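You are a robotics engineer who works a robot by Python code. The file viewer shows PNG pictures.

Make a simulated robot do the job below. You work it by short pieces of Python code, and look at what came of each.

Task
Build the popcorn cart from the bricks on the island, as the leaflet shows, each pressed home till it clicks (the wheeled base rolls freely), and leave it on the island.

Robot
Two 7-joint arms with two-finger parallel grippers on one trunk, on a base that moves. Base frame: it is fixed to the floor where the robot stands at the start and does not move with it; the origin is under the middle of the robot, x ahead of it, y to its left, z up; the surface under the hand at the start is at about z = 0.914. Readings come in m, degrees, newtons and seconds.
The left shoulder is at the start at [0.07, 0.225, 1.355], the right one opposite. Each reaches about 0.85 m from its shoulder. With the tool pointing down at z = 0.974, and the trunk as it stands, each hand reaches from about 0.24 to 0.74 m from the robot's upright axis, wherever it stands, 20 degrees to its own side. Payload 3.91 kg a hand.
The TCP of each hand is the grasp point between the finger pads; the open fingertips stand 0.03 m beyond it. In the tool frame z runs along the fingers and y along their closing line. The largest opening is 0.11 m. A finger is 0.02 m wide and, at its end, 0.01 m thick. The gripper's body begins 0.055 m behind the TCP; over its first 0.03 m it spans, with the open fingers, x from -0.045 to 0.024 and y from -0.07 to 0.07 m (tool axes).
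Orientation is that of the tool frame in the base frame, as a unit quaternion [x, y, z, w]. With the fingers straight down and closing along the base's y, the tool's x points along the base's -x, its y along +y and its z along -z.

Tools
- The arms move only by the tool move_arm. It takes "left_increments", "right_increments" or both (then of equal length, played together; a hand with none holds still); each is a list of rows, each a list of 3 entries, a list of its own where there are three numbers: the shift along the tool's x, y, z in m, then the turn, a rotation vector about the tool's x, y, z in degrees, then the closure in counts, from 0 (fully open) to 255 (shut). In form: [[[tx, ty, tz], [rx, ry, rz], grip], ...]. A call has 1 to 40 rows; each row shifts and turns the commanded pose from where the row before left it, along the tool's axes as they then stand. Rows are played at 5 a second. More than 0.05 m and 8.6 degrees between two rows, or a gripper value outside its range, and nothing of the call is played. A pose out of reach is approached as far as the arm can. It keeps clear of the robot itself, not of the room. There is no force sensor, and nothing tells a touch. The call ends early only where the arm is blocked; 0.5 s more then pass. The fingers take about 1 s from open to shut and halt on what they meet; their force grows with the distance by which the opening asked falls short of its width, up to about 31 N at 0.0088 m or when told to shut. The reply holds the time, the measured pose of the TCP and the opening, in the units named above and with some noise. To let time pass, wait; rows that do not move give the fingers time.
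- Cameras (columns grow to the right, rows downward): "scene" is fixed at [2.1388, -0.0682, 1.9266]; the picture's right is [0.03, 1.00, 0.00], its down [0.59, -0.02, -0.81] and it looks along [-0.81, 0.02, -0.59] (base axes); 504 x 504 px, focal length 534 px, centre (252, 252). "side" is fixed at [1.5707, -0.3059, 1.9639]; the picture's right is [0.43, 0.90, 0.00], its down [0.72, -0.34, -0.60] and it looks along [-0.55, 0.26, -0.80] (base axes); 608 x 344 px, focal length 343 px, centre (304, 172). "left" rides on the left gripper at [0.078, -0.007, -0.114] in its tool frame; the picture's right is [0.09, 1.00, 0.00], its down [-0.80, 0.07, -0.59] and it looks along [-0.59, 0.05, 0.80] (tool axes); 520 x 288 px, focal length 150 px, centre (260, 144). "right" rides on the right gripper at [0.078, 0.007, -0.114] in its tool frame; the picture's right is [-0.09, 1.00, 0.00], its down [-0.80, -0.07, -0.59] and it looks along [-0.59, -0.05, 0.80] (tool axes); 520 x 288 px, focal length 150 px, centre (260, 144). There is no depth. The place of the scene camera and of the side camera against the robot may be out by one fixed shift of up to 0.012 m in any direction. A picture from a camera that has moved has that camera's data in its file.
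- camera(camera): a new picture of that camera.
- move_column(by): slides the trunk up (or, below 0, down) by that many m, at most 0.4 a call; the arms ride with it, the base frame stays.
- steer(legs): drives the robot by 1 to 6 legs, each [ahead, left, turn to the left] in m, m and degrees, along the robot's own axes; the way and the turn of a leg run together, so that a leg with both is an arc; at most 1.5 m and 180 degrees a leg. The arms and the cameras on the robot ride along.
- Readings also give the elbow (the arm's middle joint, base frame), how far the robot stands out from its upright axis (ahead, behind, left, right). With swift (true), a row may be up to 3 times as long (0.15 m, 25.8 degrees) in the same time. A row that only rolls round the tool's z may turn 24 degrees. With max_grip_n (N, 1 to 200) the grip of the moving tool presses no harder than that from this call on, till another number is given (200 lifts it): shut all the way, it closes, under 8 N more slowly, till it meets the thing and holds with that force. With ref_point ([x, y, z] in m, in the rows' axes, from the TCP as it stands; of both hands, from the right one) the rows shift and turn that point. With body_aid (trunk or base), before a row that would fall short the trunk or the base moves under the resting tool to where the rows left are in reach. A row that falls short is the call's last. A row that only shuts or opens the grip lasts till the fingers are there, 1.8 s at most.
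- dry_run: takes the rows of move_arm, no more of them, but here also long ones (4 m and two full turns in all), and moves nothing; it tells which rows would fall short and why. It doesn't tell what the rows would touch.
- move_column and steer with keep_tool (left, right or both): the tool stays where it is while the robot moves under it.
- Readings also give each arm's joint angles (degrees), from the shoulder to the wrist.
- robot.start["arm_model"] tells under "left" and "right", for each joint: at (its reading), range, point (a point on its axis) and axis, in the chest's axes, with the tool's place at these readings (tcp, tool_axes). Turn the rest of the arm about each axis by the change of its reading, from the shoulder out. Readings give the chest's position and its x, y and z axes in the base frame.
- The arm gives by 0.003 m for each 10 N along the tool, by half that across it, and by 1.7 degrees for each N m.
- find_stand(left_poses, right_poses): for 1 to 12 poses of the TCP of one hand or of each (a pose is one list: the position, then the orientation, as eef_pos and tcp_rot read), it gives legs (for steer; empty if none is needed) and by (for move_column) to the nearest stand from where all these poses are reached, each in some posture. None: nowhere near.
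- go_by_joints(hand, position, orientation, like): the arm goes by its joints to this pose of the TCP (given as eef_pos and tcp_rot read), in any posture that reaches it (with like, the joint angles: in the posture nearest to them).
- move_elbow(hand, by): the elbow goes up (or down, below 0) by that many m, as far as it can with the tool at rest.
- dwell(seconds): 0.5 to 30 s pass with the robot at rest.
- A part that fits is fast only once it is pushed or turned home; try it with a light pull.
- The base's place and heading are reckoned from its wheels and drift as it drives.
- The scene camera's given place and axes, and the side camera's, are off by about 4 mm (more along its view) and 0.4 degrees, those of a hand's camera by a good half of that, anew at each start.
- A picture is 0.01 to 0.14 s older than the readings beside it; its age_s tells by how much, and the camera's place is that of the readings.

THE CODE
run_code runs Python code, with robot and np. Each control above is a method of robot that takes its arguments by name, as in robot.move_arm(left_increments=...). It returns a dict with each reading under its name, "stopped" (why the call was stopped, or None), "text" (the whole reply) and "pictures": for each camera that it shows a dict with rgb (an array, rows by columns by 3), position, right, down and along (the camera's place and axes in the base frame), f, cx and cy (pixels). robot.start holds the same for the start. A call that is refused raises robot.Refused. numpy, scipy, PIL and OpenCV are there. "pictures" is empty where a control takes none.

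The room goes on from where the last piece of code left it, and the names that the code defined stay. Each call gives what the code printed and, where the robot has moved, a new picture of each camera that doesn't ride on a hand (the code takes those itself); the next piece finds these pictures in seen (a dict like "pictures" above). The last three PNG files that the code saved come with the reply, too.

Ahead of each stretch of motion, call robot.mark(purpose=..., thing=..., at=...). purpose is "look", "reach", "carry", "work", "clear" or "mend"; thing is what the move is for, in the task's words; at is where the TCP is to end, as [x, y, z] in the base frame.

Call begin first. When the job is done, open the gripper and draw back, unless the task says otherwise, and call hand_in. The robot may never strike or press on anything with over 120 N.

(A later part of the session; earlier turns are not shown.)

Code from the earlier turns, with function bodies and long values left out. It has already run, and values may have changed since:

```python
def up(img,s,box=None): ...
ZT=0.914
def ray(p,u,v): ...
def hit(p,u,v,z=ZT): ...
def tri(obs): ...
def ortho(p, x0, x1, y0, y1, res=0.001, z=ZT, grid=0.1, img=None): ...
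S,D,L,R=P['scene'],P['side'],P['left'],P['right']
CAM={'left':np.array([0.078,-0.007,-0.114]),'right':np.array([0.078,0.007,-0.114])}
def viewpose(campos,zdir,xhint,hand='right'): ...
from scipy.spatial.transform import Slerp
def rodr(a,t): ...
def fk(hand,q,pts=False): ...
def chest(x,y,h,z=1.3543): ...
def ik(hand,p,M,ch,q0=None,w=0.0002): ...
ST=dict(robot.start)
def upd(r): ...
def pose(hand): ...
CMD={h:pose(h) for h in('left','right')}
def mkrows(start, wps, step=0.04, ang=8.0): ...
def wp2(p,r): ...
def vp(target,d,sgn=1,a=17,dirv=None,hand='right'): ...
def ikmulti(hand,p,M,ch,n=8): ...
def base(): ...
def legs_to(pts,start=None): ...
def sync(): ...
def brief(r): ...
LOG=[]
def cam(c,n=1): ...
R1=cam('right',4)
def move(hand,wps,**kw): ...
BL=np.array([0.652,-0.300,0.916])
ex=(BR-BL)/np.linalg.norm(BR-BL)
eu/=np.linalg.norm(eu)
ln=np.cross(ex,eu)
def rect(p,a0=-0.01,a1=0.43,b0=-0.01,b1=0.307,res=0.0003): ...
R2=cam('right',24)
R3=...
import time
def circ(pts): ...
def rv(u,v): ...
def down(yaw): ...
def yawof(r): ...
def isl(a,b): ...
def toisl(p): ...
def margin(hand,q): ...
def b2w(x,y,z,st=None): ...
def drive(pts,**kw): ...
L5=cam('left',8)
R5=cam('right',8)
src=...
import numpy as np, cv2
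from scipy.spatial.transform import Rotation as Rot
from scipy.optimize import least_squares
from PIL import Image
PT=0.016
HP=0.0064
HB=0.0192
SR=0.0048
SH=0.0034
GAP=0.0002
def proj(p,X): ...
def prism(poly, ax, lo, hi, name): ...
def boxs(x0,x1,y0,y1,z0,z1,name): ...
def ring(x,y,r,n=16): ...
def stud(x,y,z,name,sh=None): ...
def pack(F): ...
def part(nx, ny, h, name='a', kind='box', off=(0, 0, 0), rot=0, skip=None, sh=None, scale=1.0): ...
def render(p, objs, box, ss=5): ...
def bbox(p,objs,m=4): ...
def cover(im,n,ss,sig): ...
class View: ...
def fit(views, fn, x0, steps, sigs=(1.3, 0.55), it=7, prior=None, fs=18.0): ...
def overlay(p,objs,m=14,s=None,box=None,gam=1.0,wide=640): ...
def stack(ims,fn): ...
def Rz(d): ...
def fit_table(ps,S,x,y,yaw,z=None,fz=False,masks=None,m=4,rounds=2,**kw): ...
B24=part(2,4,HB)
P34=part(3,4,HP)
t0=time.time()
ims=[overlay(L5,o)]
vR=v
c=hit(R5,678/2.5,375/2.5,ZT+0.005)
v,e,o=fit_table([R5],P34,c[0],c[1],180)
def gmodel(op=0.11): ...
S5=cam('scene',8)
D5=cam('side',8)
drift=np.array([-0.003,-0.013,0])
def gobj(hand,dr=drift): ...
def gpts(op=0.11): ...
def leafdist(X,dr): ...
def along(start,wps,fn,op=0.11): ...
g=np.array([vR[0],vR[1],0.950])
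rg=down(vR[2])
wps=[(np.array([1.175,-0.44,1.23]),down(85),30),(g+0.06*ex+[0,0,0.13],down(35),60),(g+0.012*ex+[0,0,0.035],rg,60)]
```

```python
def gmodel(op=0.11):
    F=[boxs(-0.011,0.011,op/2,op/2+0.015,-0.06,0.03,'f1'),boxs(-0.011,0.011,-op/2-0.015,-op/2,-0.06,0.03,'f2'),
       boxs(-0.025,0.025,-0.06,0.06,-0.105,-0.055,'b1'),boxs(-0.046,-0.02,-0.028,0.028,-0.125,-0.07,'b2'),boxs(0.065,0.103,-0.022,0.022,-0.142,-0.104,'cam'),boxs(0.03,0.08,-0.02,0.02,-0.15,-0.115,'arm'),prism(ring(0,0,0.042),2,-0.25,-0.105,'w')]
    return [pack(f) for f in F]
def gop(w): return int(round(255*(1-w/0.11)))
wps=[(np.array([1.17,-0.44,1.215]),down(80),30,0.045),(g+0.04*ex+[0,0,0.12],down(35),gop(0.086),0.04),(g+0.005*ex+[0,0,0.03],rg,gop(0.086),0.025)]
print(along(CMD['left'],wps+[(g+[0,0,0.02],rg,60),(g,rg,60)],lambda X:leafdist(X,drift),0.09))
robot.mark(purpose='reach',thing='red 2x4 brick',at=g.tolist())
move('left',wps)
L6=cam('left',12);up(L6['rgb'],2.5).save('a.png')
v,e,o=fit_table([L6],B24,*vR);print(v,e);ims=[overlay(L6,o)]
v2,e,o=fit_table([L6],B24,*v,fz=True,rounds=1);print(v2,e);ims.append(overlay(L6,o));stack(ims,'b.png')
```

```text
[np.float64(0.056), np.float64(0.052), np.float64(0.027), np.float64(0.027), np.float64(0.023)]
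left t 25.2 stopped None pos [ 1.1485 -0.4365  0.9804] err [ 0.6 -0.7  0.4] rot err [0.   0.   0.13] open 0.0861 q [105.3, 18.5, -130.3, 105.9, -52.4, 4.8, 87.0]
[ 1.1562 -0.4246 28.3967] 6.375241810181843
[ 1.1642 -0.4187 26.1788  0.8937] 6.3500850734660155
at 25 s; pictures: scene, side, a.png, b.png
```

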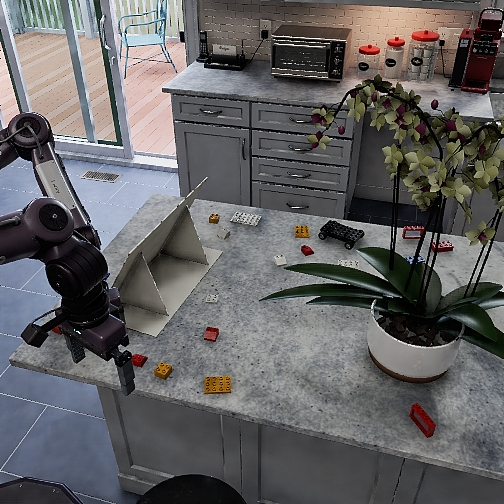

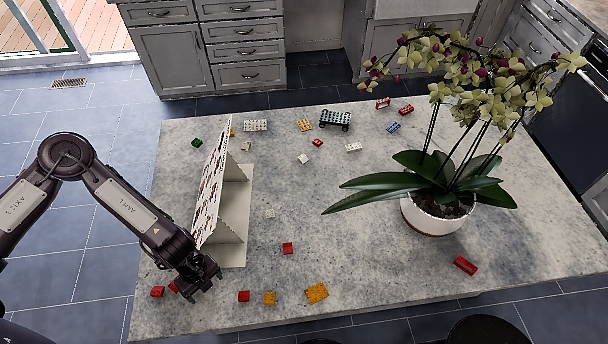

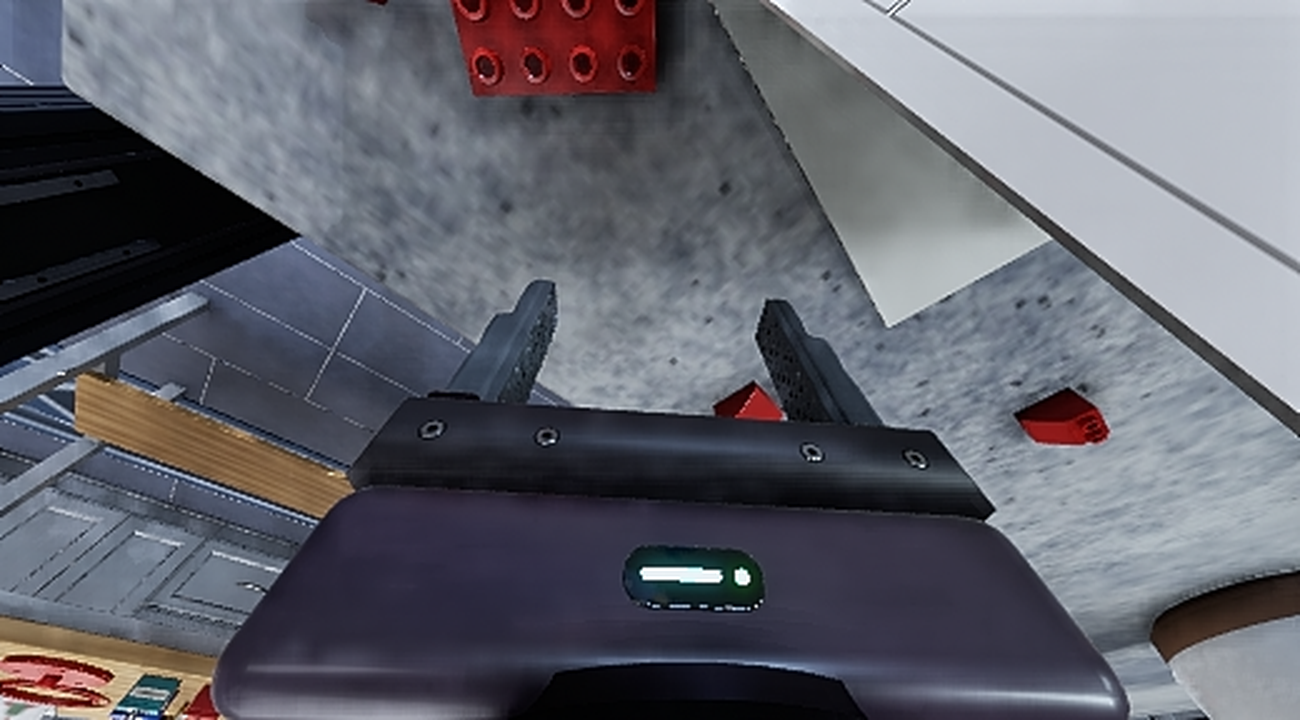

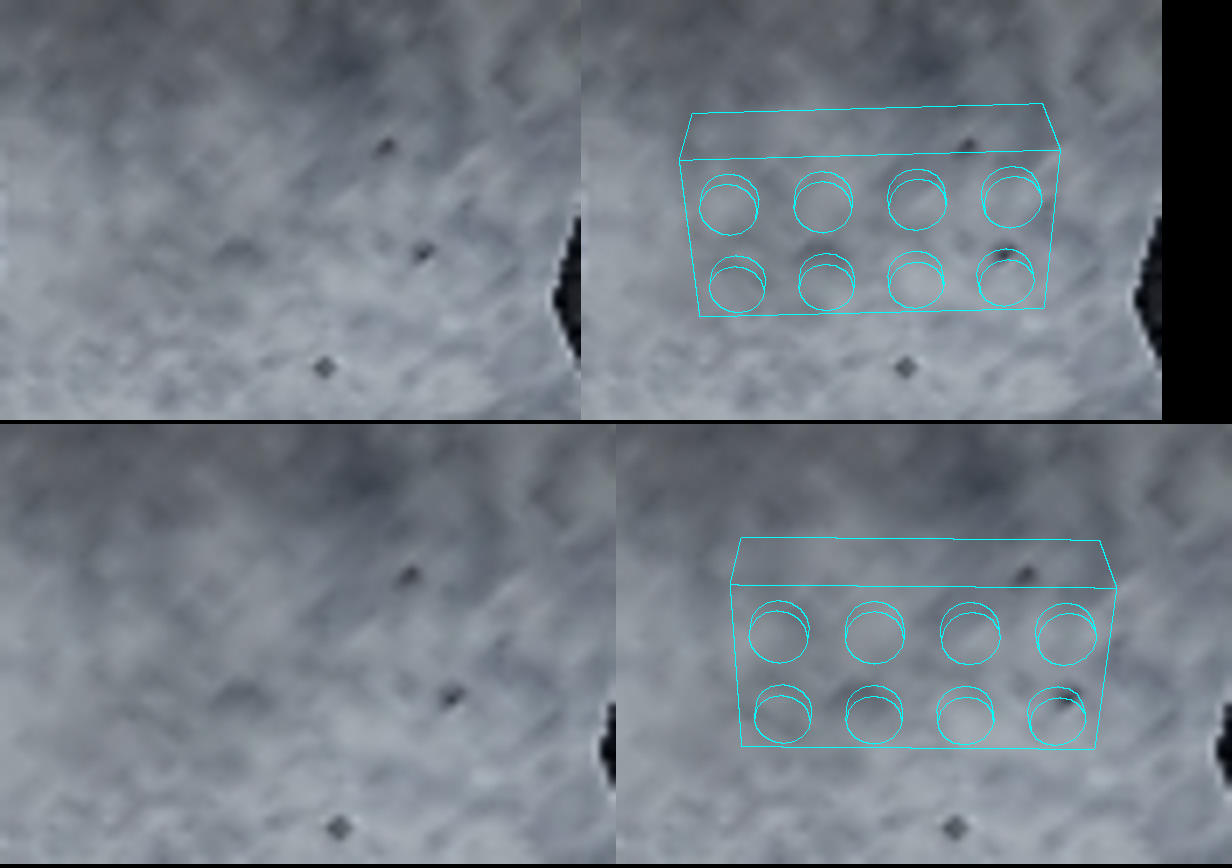

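```python
print({k:v for k,v in ST.items() if k not in('pictures','arm_model')})
D6=cam('side',12);S6=cam('scene',12)
bx=(125,190,345,330)
stack([np.hstack([np.array(up(D5['rgb'],3.4,bx)),np.array(up(D6['rgb'],3.4,bx))]),np.hstack([np.array(up(S5['rgb'],3.4,(20,260,240,400))),np.array(up(S6['rgb'],3.4,(20,260,240,400)))])],'a.png')
c=hit(L6,560/2.5,35/2.5,ZT+0.022);print(c);v,e,o=fit_table([L6],B24,c[0],c[1],27);print(v,e);stack([overlay(L6,o)],'b.png');vR2=v
print(hit(L6,888/2.5,327/2.5,0.916))
rows=mkrows((np.array([1.0979,-0.3708,1.245]),down(108.7)),wps)
for r_ in rows: print(np.round(r_[0],4),np.round(r_[1],2),r_[2])
```

```text
{'stopped': None, 'text': 'clock: 0.0\nleft_eef_pos: [0.4994, 0.1116, 1.2466]\nleft_tcp_rot: [0.001, 1.0, 0.001, -0.001]\nleft_opening: 0.1101\nleft_joint angles: [126.5, 24.4, -111.9, 92.1, -83.7, 32.5, 153.1]\nleft_elbow: [0.2991, 0.3322, 1.5155]\nright_eef_pos: [0.3846, -0.338, 1.3321]\nright_tcp_rot: [0.0, 1.0, 0.001, 0.0]\nright_opening: 0.11\nright_joint angles: [0.8, 140.6, 17.0, 113.4, -78.1, 51.9, 127.0]\nright_elbow: [0.0858, -0.4098, 1.5895]\ntrunk travel left (down, up): [-0.85, 0.09]\nrobot x, y, heading: [-0.0027, 0.0028, -0.1]\nstands out: [0.55, 0.265, 0.406, 0.491]\nchest position: [0.0057, -0.0001, 1.3543]\nchest axes: [[1.0, 0.0, -0.0036], [0.0, 1.0, 0.0008], [0.0036, -0.0008, 1.0]]', 'clock': 25.2, 'left_eef_pos': [1.1485, -0.4365, 0.9804], 'left_tcp_rot': [-0.188, 0.982, 0.0, 0.0], 'left_opening': 0.0861, 'left_joint angles': [105.3, 18.5, -130.3, 105.9, -52.4, 4.8, 87.0], 'left_elbow': [0.9578, -0.5743, 1.4176], 'right_eef_pos': [1.5351, -0.3089, 1.2728], 'right_tcp_rot': [0.95, -0.311, 0.001, -0.003], 'right_opening': 0.11, 'right_joint angles': [-12.9, 135.3, 24.3, 113.0, -74.4, 41.5, 99.1], 'right_elbow': [1.7253, -0.5445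, 1.5628], 'trunk travel left (down, up)': [-0.85, 0.09], 'robot x, y, heading': [1.3625, -0.8076, 108.7], 'stands out': [0.481, 0.265, 0.377, 0.513], 'chest position': [1.3629, -0.8042, 1.3542], 'chest axes': [[-0.3187, 0.9479, -0.0038], [-0.9479, -0.3187, 0.001], [-0.0003, 0.0039, 1.0]], 'taken': '', "right joints allow a turn about the tool's z of": [70.0, -270.0], "left joints allow a turn about the tool's z of": [260.0, -90.0]}
[ 1.0784 -0.502   0.936 ]
[ 1.0787 -0.5038 27.7591] 10.294192142270397
[ 1.1146 -0.3027  0.916 ]
[ 0.0222 -0.0115  0.0075] [0.   0.   7.18] 30
[ 0.0206 -0.0142  0.0075] [0.   0.   7.17] 30
[ 0.0186 -0.0167  0.0075] [0.   0.   7.18] 30
[ 0.0164 -0.0189  0.0075] [0.   0.   7.18] 30
[ 0.0014 -0.0019  0.0242] [0.  0.  7.5] 56
[ 0.0011 -0.0021  0.0242] [0.  0.  7.5] 56
[ 0.0009 -0.0022  0.0242] [0.  0.  7.5] 56
[ 0.0006 -0.0023  0.0242] [0.  0.  7.5] 56
[ 0.0003 -0.0023  0.0242] [0.  0.  7.5] 56
[-0.0001 -0.0024  0.0242] [0.  0.  7.5] 56
[0.0045 0.0075 0.0225] [0.   0.   3.36] 56
[0.0049 0.0073 0.0225] [0.   0.   3.36] 56
[0.0053 0.007  0.0225] [0.   0.   3.36] 56
[0.0057 0.0066 0.0225] [0.   0.   3.36] 56
at 25 s; pictures: a.png, b.png
```

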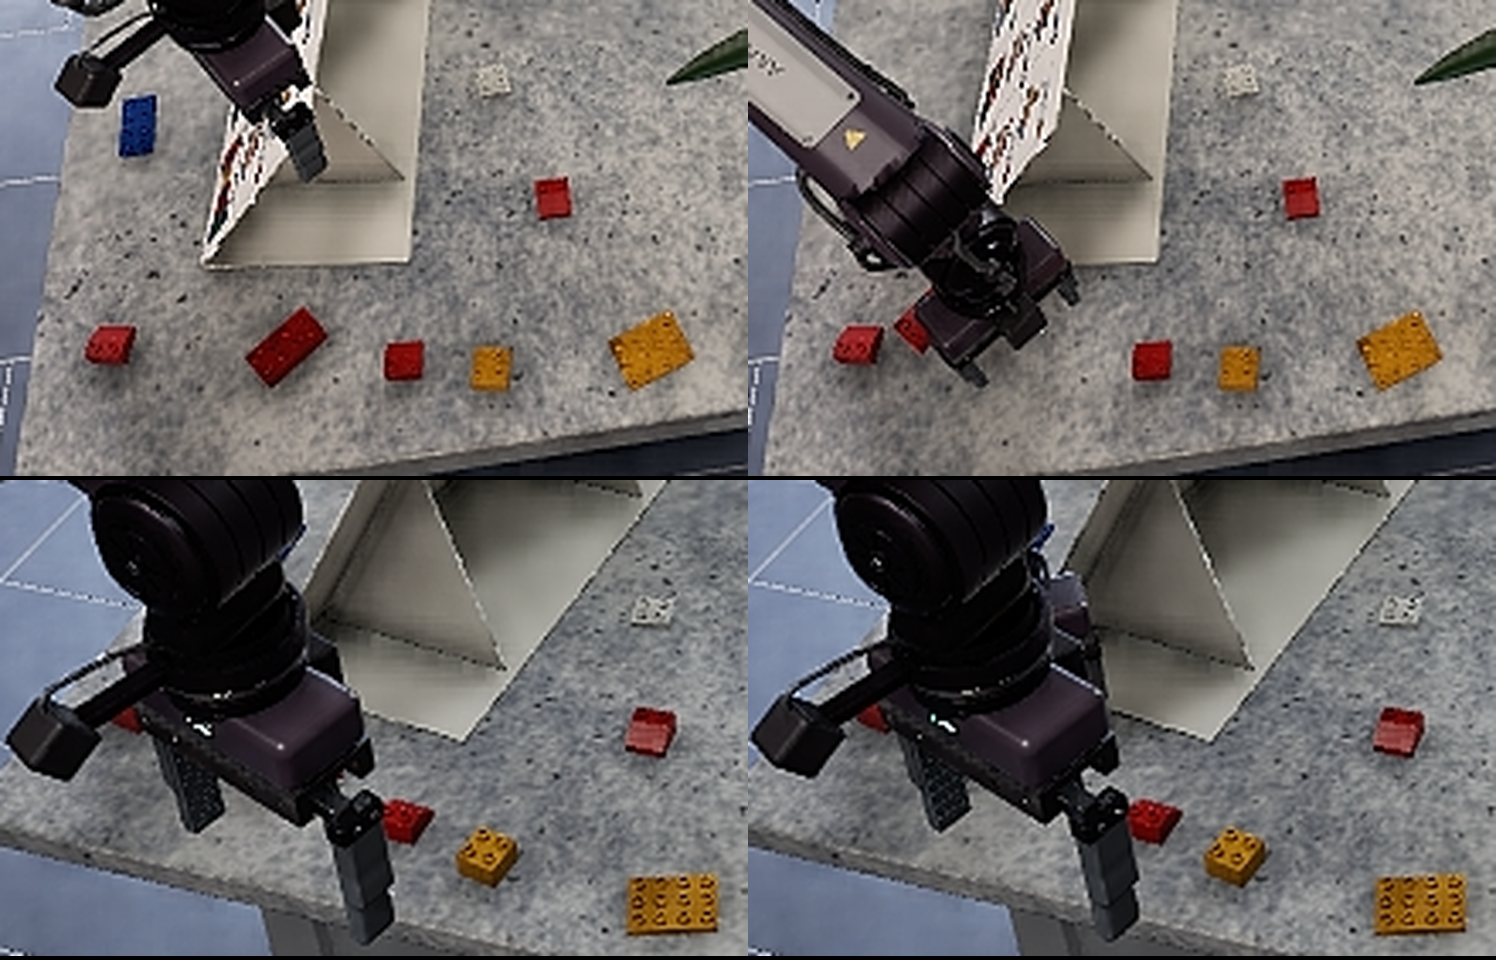

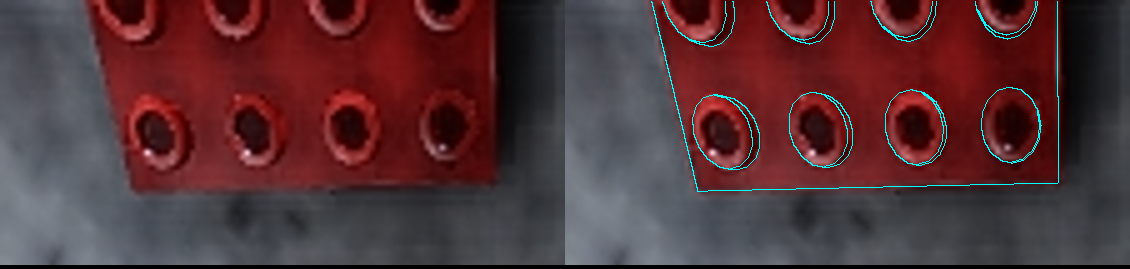

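```python
ST.pop('text',None)
for p in LOG: p['st'].pop('text',None)
SL=part(2,2,HB,kind='slope')
c=hit(R5,1016/2.5,300/2.5,ZT+0.01);print(c)
best=[]
for yw in(-60,30,120,210,-15,75,165,255):
    v,e,o=fit_table([R5],SL,c[0],c[1],yw);best.append((e,v,o))
best.sort(key=lambda a:a[0]);print([(round(b[0],2),b[1]) for b in best[:3]]);vRSb=best[0][1]
stack([overlay(R5,best[0][2]),overlay(L6,best[0][2]+[(B24,Rz(vR2[2]),np.r_[vR2[:2],ZT])])],'a.png')
e1,e2=hit(L6,710/2.5,1/2.5,0.916),hit(L6,888/2.5,327/2.5,0.916);print(e1,e2,(e1-BL-drift)@ex,(e2-BL-drift)@ex)
for u,v_ in[(770,0),(1000,182),(1299,412)]:
    d=ray(L6,u/2.5,v_/2.5);t=(0.421-(L6['position']-BL-drift)@ex)/(d@ex);X=L6['position']+t*d;print(X,(X-BL-drift)@ln)
def tpose(yaw,pitch=0): return down(yaw)*Rot.from_euler('y',pitch,degrees=True)
for nm,yaw,pit,dx,op in[('V',vR2[2],0,0,0.078),('V',vR2[2],0,-0.004,0.078),('V',vR2[2],12,-0.003,0.078),('U',vR2[2]-90,0,0,0.05),('U',vR2[2]-90,12,0,0.05),('U',vR2[2]+90,0,0,0.05)]:
    r=tpose(yaw,pit);tip=np.r_[vR2[:2],ZT+0.007]+down(yaw).apply([dx,0,0]);p=tip-r.apply([0,0,0.03])
    G=gpts(op);X=r.apply(G)+p
    Y=(X-np.r_[vRSb[:2],ZT])@Rz(vRSb[2]);ds=np.linalg.norm(Y-np.clip(Y,[-0.016,-0.016,0],[0.016,0.016,0.023]),axis=1).min()
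    q=ik('left',p,r.as_matrix(),chest(*base()),ST['left_joint angles'])
    print(nm,round(yaw),pit,dx,'leaflet',round(leafdist(X,drift),4),round(leafdist(X-0.03*r.apply([0,0,1]),drift),4),'slope',round(ds,4),np.round(q[0]),q[2])
```

```text
[ 1.0841 -0.5765  0.924 ]
[(np.float64(7.49), array([  1.0785,  -0.5757, 155.7659])), (np.float64(7.52), array([  1.0779,  -0.5754, 155.959 ])), (np.float64(9.24), array([  1.0816,  -0.5777, -29.248 ]))]
[ 1.0466 -0.4622  0.916 ] [ 1.1146 -0.3027  0.916 ] 0.42370203862250855 0.4198633716118206
[ 1.0485 -0.4514  0.968 ] -0.006988061410754358
[ 1.0636 -0.418   1.034 ] -0.005073268221391715
[ 1.0711 -0.4014  1.0685] -0.00325730001952958
V 28 0 0 leaflet 0.0013 0.0018 slope 0.0078 [ 102.   36. -135.  115.  -52.   -6.   82.] 1.3023739028137464e-05
V 28 0 -0.004 leaflet 0.0019 0.0012 slope 0.0109 [ 101.   36. -133.  115.  -53.   -6.   83.] 1.7123989545485187e-05
V 28 12 -0.003 leaflet 0.0084 0.0084 slope 0.0103 [ 102.   21. -135.  110.  -60.   -2.   93.] 9.42039596577124e-06
U -62 0 0 leaflet 0.0019 0.0133 slope 0.0301 [ 103.   35. -136.  116.  -50.   -6.   -7.] 3.1120095085496294e-05
U -62 12 0 leaflet 0.0238 0.042 slope 0.0267 [ 101.   36. -136.  123.  -50.  -24.   -3.] 3.4483411114850945e-05
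U 118 0 0 leaflet 0.0253 0.0354 slope 0.0301 [  80.   46. -107.  113.  -71.  -16.  164.] 6.391442942658274e-05
at 25 s; pictures: a.png
```

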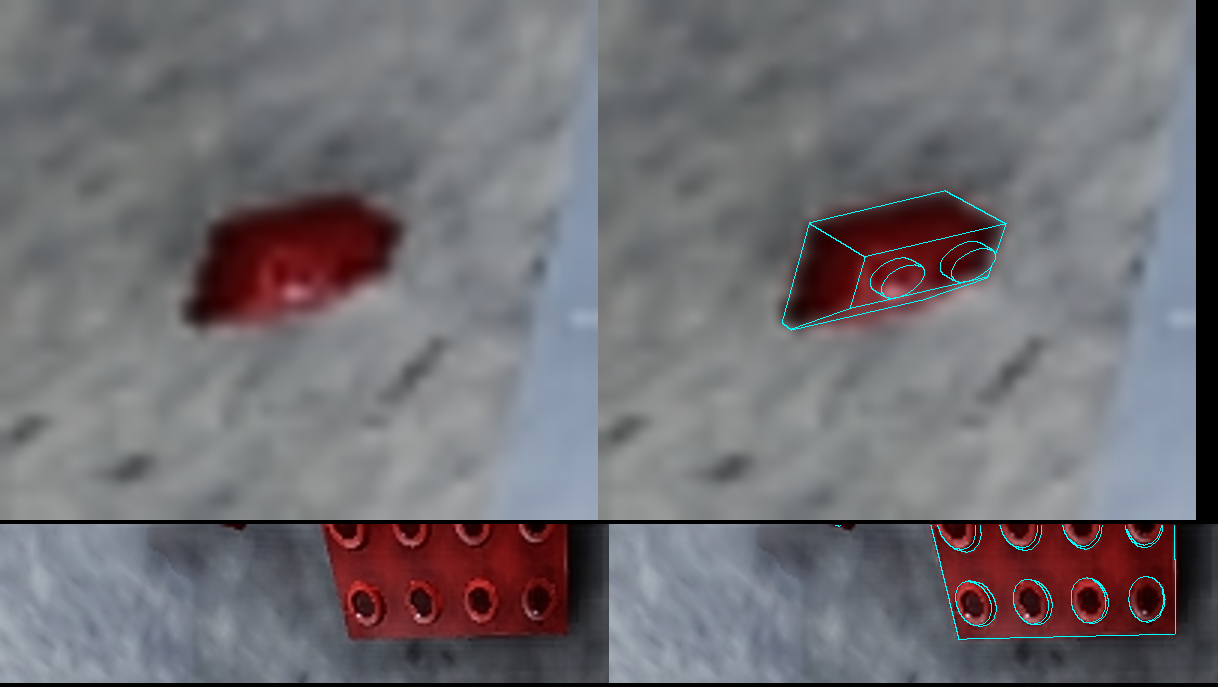

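```python
g=np.array([vR2[0],vR2[1],0.950]);rg=down(vR2[2]+90)
wps=[(np.array([1.14,-0.49,1.0]),down(65),gop(0.07),0.02),(g+[0.003,-0.006,0.035],rg,gop(0.055),0.02)]
print(along(CMD['left'],wps+[(g,rg,60)],lambda X:leafdist(X,drift),0.07))
d=robot.dry_run(left_increments=mkrows(CMD['left'],wps+[(g,rg,60)]))['text'];print(d)
if 'every row' in d:
    robot.mark(purpose='mend',thing='red 2x4 brick',at=g.tolist())
    move('left',wps)
    L7=cam('left',12);up(L7['rgb'],2.5).save('a.png')
    v,e,o=fit_table([L7],B24,*vR2);print(v,e);ims=[overlay(L7,o)];stack(ims,'b.png')
```

```text
[np.float64(0.023), np.float64(0.031), np.float64(0.025)]
every row is in reach
left t 28.3 stopped None pos [ 1.0794 -0.5125  0.9868] err [-2.3 -2.7  1.8] rot err [ 0.2  -0.12  0.23] open 0.0551 q [94.0, 45.3, -117.2, 119.4, -67.1, -9.4, 171.0]
[ 1.0756 -0.508  28.2598] 12.464159360103045
at 28 s; pictures: scene, side, a.png, b.png
```

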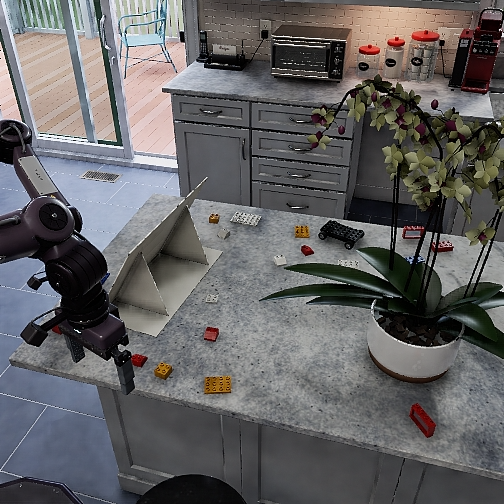

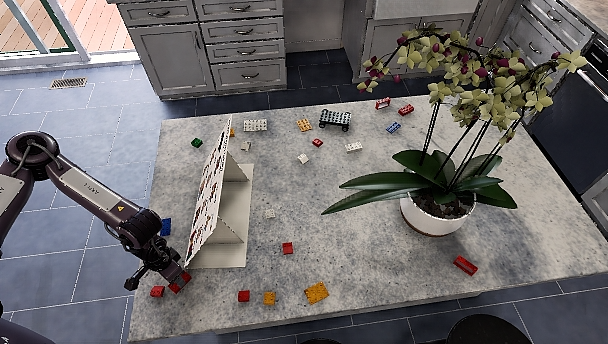

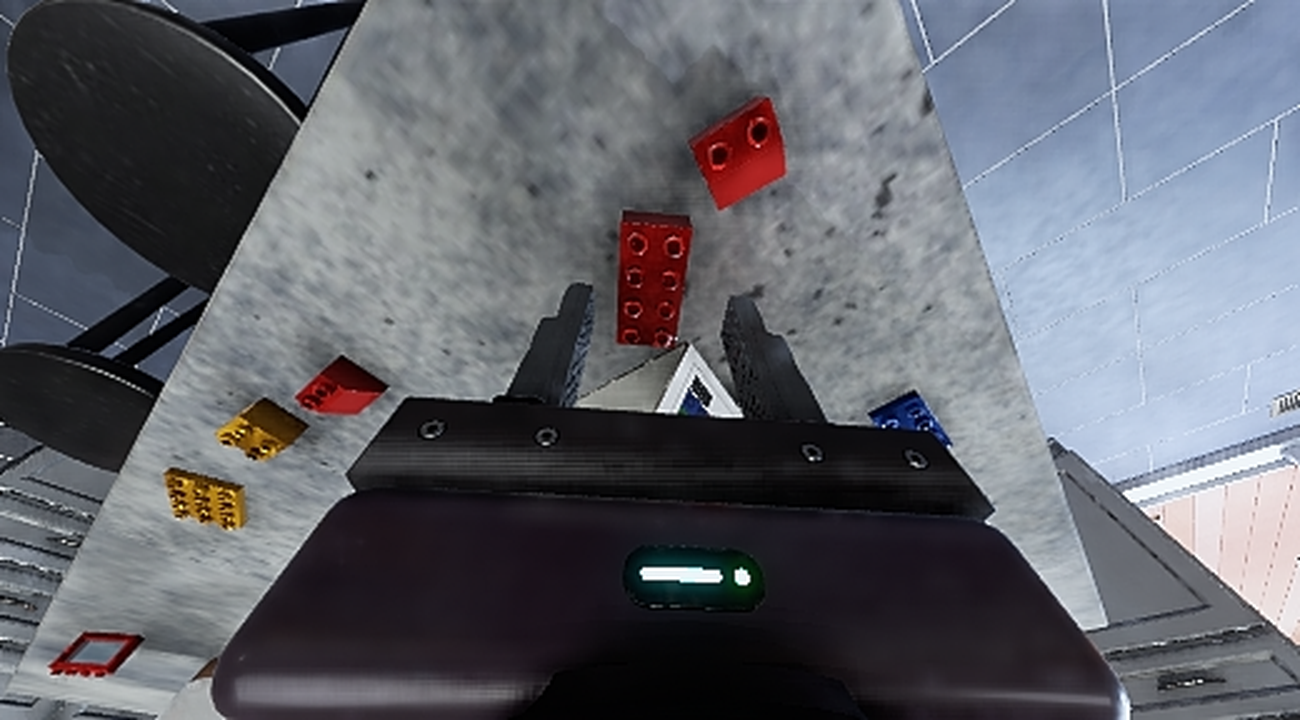

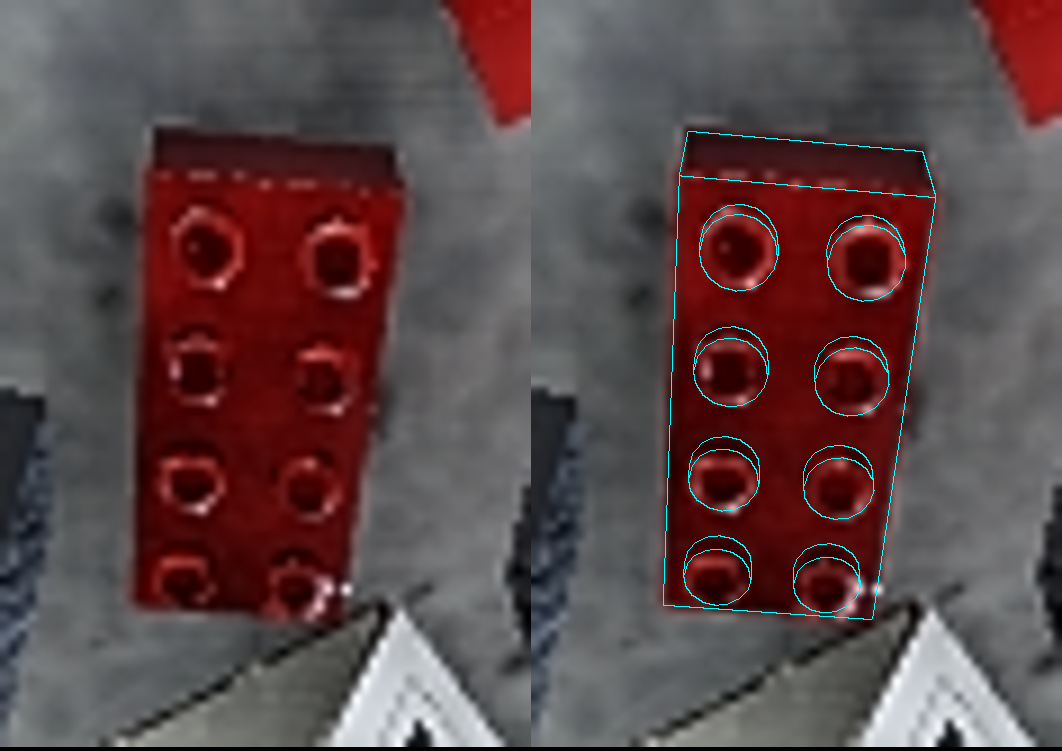

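```python
def camM(p):
    U,_,Vt=np.linalg.svd(np.stack([p['right'],p['down'],p['along']],1));return U@Vt
NOM={}
for h in('left','right'):
    ts=[];rs=[]
    for p in LOG:
        if p['cam']==h:
            r=Rot.from_quat(p['st'][h+'_tcp_rot']);t=r.inv().apply(p['position']-p['st'][h+'_eef_pos']);ts.append(t);rs.append(r.inv()*Rot.from_matrix(camM(p)))
            print(h,p['id'],t*1000,np.degrees(rs[-1].as_rotvec()),p['age_s'])
    NOM[h]=(np.mean(ts,0),Rot.concatenate(rs).mean().as_matrix())
def toolof(p):
    t,M=NOM[p['cam']];Mt=camM(p)@M.T;return p['position']-Mt@t,Mt
CAL={'left':np.zeros(6),'right':np.zeros(6)}
def calib(p,c=None,tool=False):
    h=p['cam'];c=CAL[h] if c is None else c;pt,Mt=(np.zeros(3),np.eye(3)) if tool else toolof(p);t,M=NOM[h]
    Mc=Mt@Rot.from_rotvec(np.radians(c[3:6])).as_matrix()@M;q=dict(p)
    q.update(position=pt+Mt@(t+c[:3]/1000),right=Mc[:,0],down=Mc[:,1],along=Mc[:,2]);return q
def fing(op,h=0.03): return [pack(boxs(-0.01,0.01,op/2,op/2+0.01,-0.0,h,'f1')),pack(boxs(-0.01,0.01,-op/2-0.01,-op/2,0.0,h,'f2'))]
ims=[]
for p in(L5,L6,L7):
    q=calib(p,tool=True);ims.append(overlay(q,[(fing(p['st']['left_opening']),np.eye(3),np.zeros(3))],box=(180,100,345,165),s=5))
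stack(ims,'a.png')
o=[ortho(calib(p),1.0,1.3,-0.62,-0.22,res=0.0008,grid=0) for p in(L5,L6,L7)]
Image.fromarray(np.hstack(o)).save('b.png')
```

```text
left 0 [  77.4144   -4.8665 -115.0193] [-29.4056 -27.0539  81.948 ] 0.095
left 8 [  77.2152   -6.5944 -114.2092] [-29.4628 -26.9843  81.7957] 0.103
left 12 [  79.337    -4.9463 -114.8   ] [-29.389  -26.9637  81.8738] 0.11
left 15 [  76.8304   -7.1059 -115.0349] [-29.6726 -26.7763  81.8882] 0.093
right 1 [  78.2646    6.1902 -113.4134] [-27.6797 -30.2665  91.5951] 0.105
right 2 [  78.1892    6.3706 -112.8311] [-27.7673 -30.0974  91.4526] 0.085
right 3 [  78.1892    6.3706 -112.8311] [-27.7673 -30.0974  91.4526] 0.085
right 4 [  78.929     7.1292 -112.9995] [-27.7016 -30.2228  91.4641] 0.085
right 7 [  78.3851    6.8178 -113.6368] [-27.6168 -30.1269  91.4114] 0.085
right 9 [  78.537     5.9193 -114.7371] [-27.834  -30.0213  91.5701] 0.112
at 28 s; pictures: a.png, b.png
```

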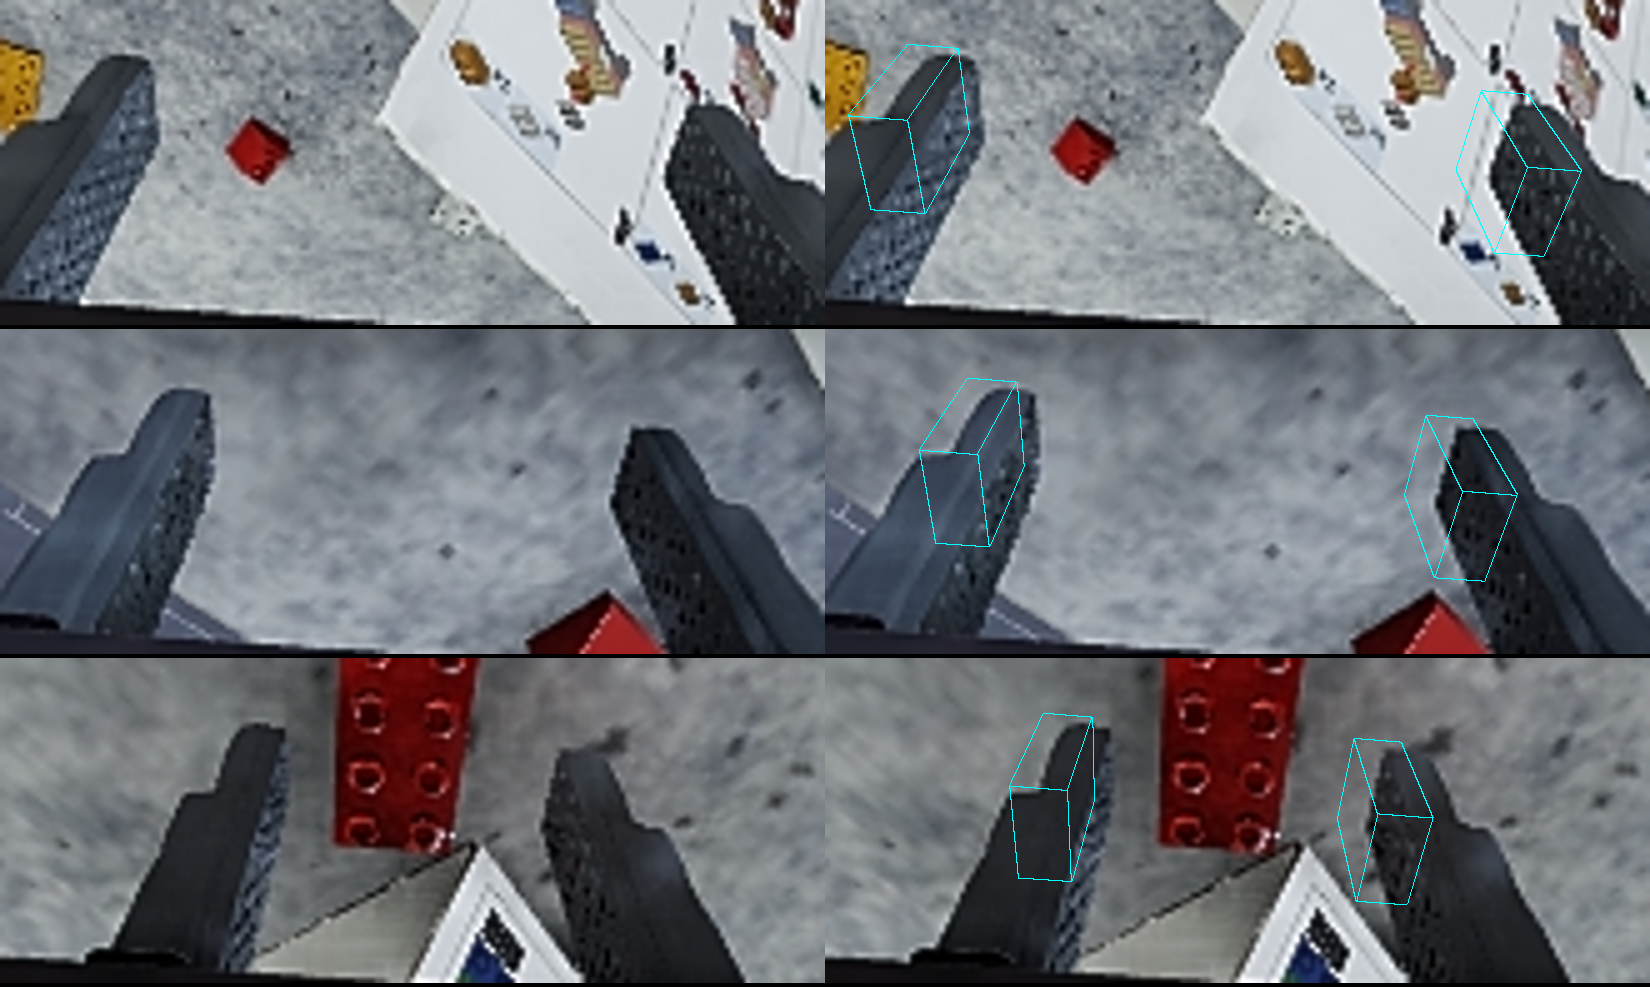

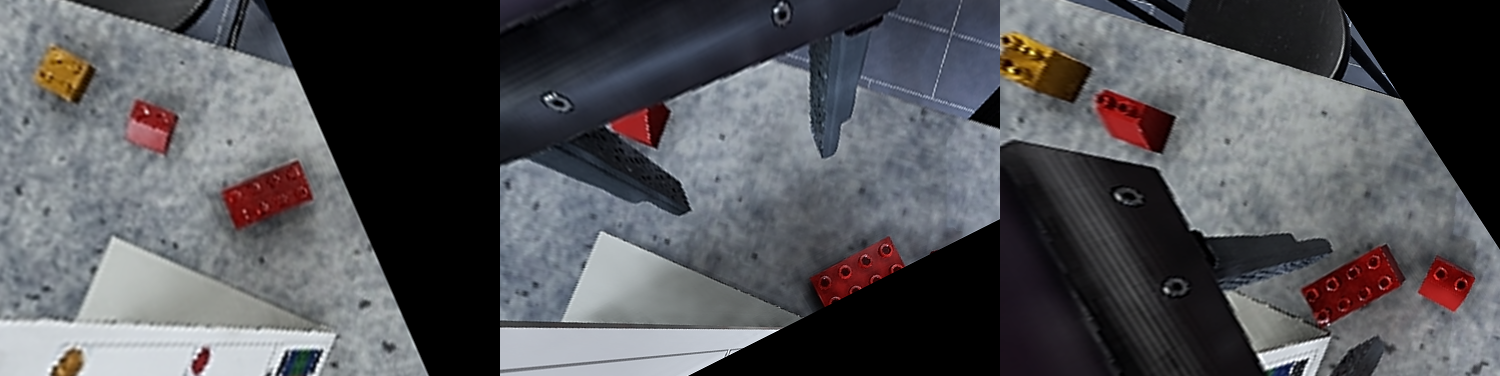

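```python
R7=cam('right',12);print(R5['position'],R7['position'],R5['along'],R7['along'],R5['st']['right_eef_pos'],R7['st']['right_eef_pos'])
for h in NOM: NOM[h]=(CAM[h].copy(),NOM[h][1])
def zoomc(p,c,w=16,s=16,gam=0.6):
    b=(c[0]-w,c[1]-w,c[0]+w,c[1]+w);I=np.array(Image.fromarray(p['rgb']).crop(b).resize((2*w*s,2*w*s),Image.BICUBIC));I=(255*(I/255.)**gam).astype(np.uint8)
    for u in range((b[0]//5+1)*5,b[2],5): cv2.line(I,((u-b[0])*s,0),((u-b[0])*s,8),(255,0,255),1);cv2.putText(I,str(u),((u-b[0])*s-12,20),0,0.4,(255,0,255),1)
    for v in range((b[1]//5+1)*5,b[3],5): cv2.line(I,(0,(v-b[1])*s),(8,(v-b[1])*s),(255,0,255),1);cv2.putText(I,str(v),(10,(v-b[1])*s+4),0,0.4,(255,0,255),1)
    return I
stack([np.hstack([zoomc(L6,(216,123)),zoomc(L6,(309,130))]),np.hstack([zoomc(L,(204,122)),zoomc(L,(320,132))])],'a.png')
stack([np.hstack([zoomc(R3,(205,132)),zoomc(R3,(318,122))]),np.hstack([zoomc(R1,(205,132)),zoomc(R2,(318,122))])],'b.png')
```

```text
[ 1.5938 -0.3589  1.3857] [ 1.5917 -0.3604  1.3871] [-0.4462  0.3944 -0.8033] [-0.4443  0.3961 -0.8035] [1.5344, -0.3071, 1.271] [1.5343, -0.3091, 1.2743]
at 28 s; pictures: a.png, b.png
```

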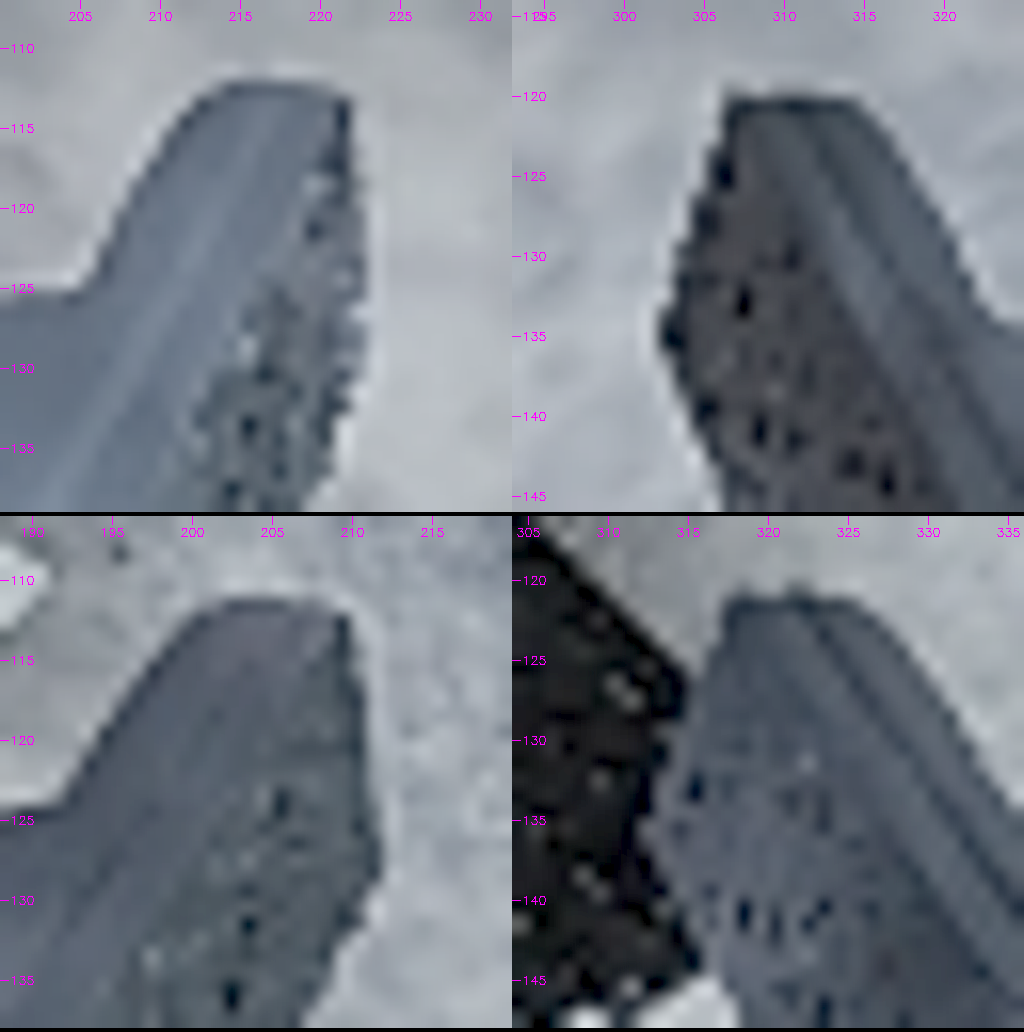

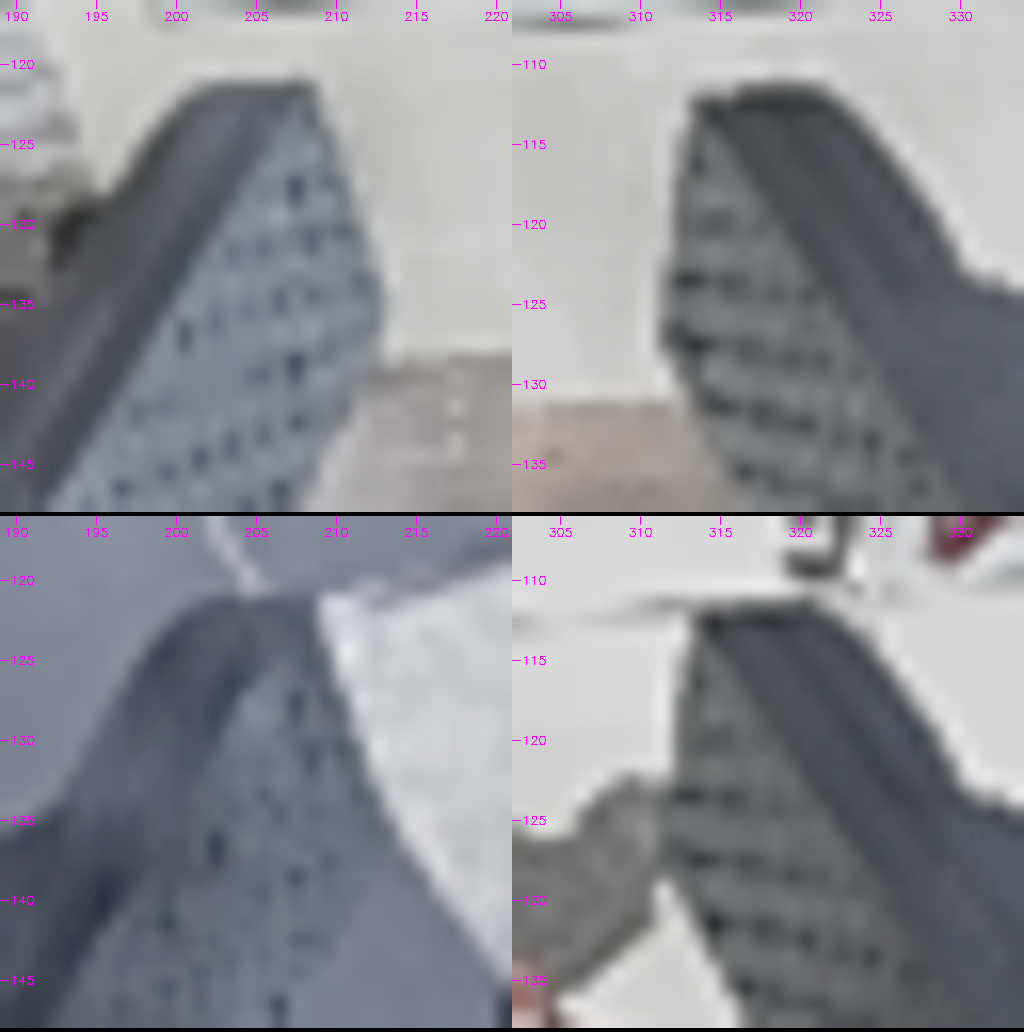

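```python
FO={'left':[(0.0861,[(221.9,112.6),(223.0,128.5),(306.5,119.9),(302.0,135.2)]),(0.1101,[(209.8,111.5),(212.0,128.0),(317.7,120.9),(312.3,136.2)])],
    'right':[(0.11,[(208.7,121.0),(213.1,135.8),(313.2,112.0),(311.2,127.8)])]}
def gmask(p,op=None,d=2):
    h=p['cam'];op=p['st'][h+'_opening'] if op is None else op;q=calib(p,tool=True)
    F=[pack(boxs(-0.0105,0.0105,s*op/2 if s>0 else -op/2-0.0105,op/2+0.0105 if s>0 else -op/2,0.0,0.0302,'f')) for s in(1,-1)]+[pack(boxs(-0.011,0.011,s*op/2 if s>0 else -op/2-0.016,op/2+0.016 if s>0 else -op/2,-0.06,0.006,'f')) for s in(1,-1)]
    F+=[pack(boxs(-0.025,0.0255,-0.062,0.062,-0.09,-0.054,'b'))]
    im,_=render(q,[(F,np.eye(3),np.zeros(3))],(0,0,520,288),2);m=cv2.resize((im>0).astype(np.uint8),(520,288),interpolation=cv2.INTER_AREA)>0
    m[185:,100:420]=True
    return cv2.dilate(m.astype(np.uint8),np.ones((2*d+1,2*d+1),np.uint8))>0 if d else m
def texmatch(pa,pb,box,res=0.001,w=14,srch=12,thr=0.8,bad=None):
    x0,x1,y0,y1=box;O=[]
    for p in(pa,pb):
        q=calib(p);I=p['rgb'].astype(np.float32);m=gmask(p,d=4)|((I.max(2)-I.min(2))>42)
        g=ortho(q,x0,x1,y0,y1,res,grid=0,img=I.mean(2));g=cv2.GaussianBlur(g,(0,0),1.2)-cv2.GaussianBlur(g,(0,0),6)
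        ok=ortho(q,x0,x1,y0,y1,res,grid=0,img=(~m).astype(np.float32))>0.99;O.append((g,ok,q))
    out=[];H,W=O[0][0].shape
    for i in range(w+srch,H-w-srch,w):
        for j in range(w+srch,W-w-srch,w):
            X=np.array([x1-i*res,y1-j*res,ZT])
            if bad is not None and bad(X): continue
            if not O[0][1][i-w-3:i+w+4,j-w-3:j+w+4].all(): continue
            T=O[0][0][i-w:i+w+1,j-w:j+w+1];Cc=cv2.matchTemplate(O[1][0][i-w-srch:i+w+srch+1,j-w-srch:j+w+srch+1],T,cv2.TM_CCOEFF_NORMED)
            a,b=np.unravel_index(Cc.argmax(),Cc.shape)
            if Cc[a,b]<thr or a in(0,2*srch) or b in(0,2*srch) or T.std()>14: continue
            if not O[1][1][i+a-srch-w:i+a-srch+w+1,j+b-srch-w:j+b-srch+w+1].all(): continue
            da=0.5*(Cc[a-1,b]-Cc[a+1,b])/(Cc[a-1,b]-2*Cc[a,b]+Cc[a+1,b]);db=0.5*(Cc[a,b-1]-Cc[a,b+1])/(Cc[a,b-1]-2*Cc[a,b]+Cc[a,b+1])
            Y=X-np.array([a+da-srch,b+db-srch,0])*res
            out.append(np.r_[proj(O[0][2],X),proj(O[1][2],Y)])
    return np.array(out).reshape(-1,4)
def hits(p,uv,z):
    d=p['along']+np.outer((uv[:,0]-p['cx'])/p['f'],p['right'])+np.outer((uv[:,1]-p['cy'])/p['f'],p['down'])
    return p['position']+d*((z-p['position'][2])/d[:,2])[:,None]
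def nudge(q,n):
    M=Rot.from_rotvec(np.radians(n[3:])).as_matrix();q=dict(q);pt=toolof(q)[0]
    q.update(position=pt+M@(q['position']-pt)+n[:3]/1000,right=M@q['right'],down=M@q['down'],along=M@q['along']);return q
MT={'left':[],'right':[]}
def bundle(h,zs=1.0,ps=0.8,rs=0.1):
    ids=sorted({i for a,b,m in MT[h] for i in(a,b)});p0=[p for p in LOG if p['cam']==h][0]
    def f(x,split=False):
        c=x[:6];z=0.914+x[6]/1000;dl=x[7]/1000;N=x[8:].reshape(-1,6);Q={i:nudge(calib(LOG[i],c),N[k]) for k,i in enumerate(ids)}
        q=calib(p0,c,True);rf=[]
        for op,uv in FO[h]:
            o=op/2+dl;rf.append((proj(q,[[.01,-o,.03],[-.01,-o,.03],[.01,o,.03],[-.01,o,.03]])-uv).ravel()/0.35)
        rt=[(hits(Q[a],m[:,:2],z)-hits(Q[b],m[:,2:],z))[:,:2].ravel()/0.0005 for a,b,m in MT[h]]
        rp=[c/[3,3,4,.3,.3,.3],[x[6]/zs,x[7]/0.3],(N/[ps,ps,ps,rs,rs,rs]).ravel()]
        if split: return np.concatenate(rf)*0.35,[round(float(np.median(np.abs(r)))*0.5,2) for r in rt],N
        rt=[r/(1+(r/2)**2)**0.25 for r in rt]
        return np.concatenate(rf+rt+rp)
    s=least_squares(f,np.r_[CAL[h],0,0,np.zeros(6*len(ids))]);cov=np.linalg.inv(s.jac.T@s.jac)
    a,b,N=f(s.x,True);print(h,'cal',s.x[:8].round(2),'sd',np.sqrt(np.diag(cov))[:8].round(2));print(' finger res',a.round(1),'tex',b);print(' nudges',N.round(2).tolist())
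    return s.x[:6]
for h in('left','right'): CAL[h]=bundle(h)
bad=lambda X: not(0.0<toisl(X)[0]<0.865 and toisl(X)[1]>0.01) or (-0.03<(X-BL-drift)@ex<0.44 and -0.03<(X-BL-drift)@np.cross([0,0,1],ex)<0.21)
for a,b in((L5,L6),(L5,L7),(L6,L7)):
    m=texmatch(a,b,(0.9,1.35,-0.68,-0.1),bad=bad,thr=0.7);print(len(m))
    if len(m)>3: MT['left'].append((a['id'],b['id'],m))
CAL['left']=bundle('left')
for p,v0 in((L6,vR2),(L7,vR2)):
    v,e,o=fit_table([calib(p)],B24,*v0);print(v,e, fit_table([calib(p)],B24,*v,fz=True,rounds=1)[:2])
stack([np.where(gmask(L7,d=0)[...,None],L7['rgb']//2+np.array([100,0,0],np.uint8),L7['rgb']).repeat(2,0).repeat(2,1)],'a.png')
```

```text
left cal [-0.31 -3.51  3.67  0.31 -0.15 -0.2   0.    0.49] sd [0.8  0.86 0.91 0.25 0.28 0.17 1.   0.26]
 finger res [ 0.1 -0.4  0.1  0.7  0.  -0.4 -0.4  0.3  0.2 -0.3 -0.1  0.3  0.1 -0.4 -0.2  0.2] tex []
 nudges []
right cal [ 1.88 -0.95  0.37 -0.1  -0.02  0.18  0.    0.19] sd [0.85 0.92 0.97 0.26 0.29 0.2  1.   0.28]
 finger res [-0.3 -0.5  0.4  0.3  0.  -0.4 -0.2  0.6] tex []
 nudges []
47
38
28
left cal [-1.06 -3.85  3.05  0.19  0.2  -0.2   0.16  0.55] sd [0.45 0.36 0.65 0.08 0.11 0.14 0.77 0.22]
 finger res [ 0.1 -0.3  0.1  0.8  0.  -0.4 -0.4  0.3  0.2 -0.3 -0.1  0.4  0.1 -0.5 -0.2  0.2] tex [0.09, 0.05, 0.08]
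 nudges [[-0.41, -0.07, 0.05, -0.02, 0.08, 0.02], [-0.24, -0.04, 0.24, 0.0, -0.02, 0.1], [0.65, 0.1, -0.4, -0.03, -0.08, -0.14]]
[ 1.0807 -0.507  27.9833] 10.154257257046991 (array([ 1.0808, -0.5074, 27.9509,  0.9122]), np.float64(10.037266538478505))
[ 1.0799 -0.5069 28.4814] 12.13930090535127 (array([ 1.0797, -0.5065, 28.4688,  0.9129]), np.float64(12.162783424555561))
at 28 s; pictures: a.png
```

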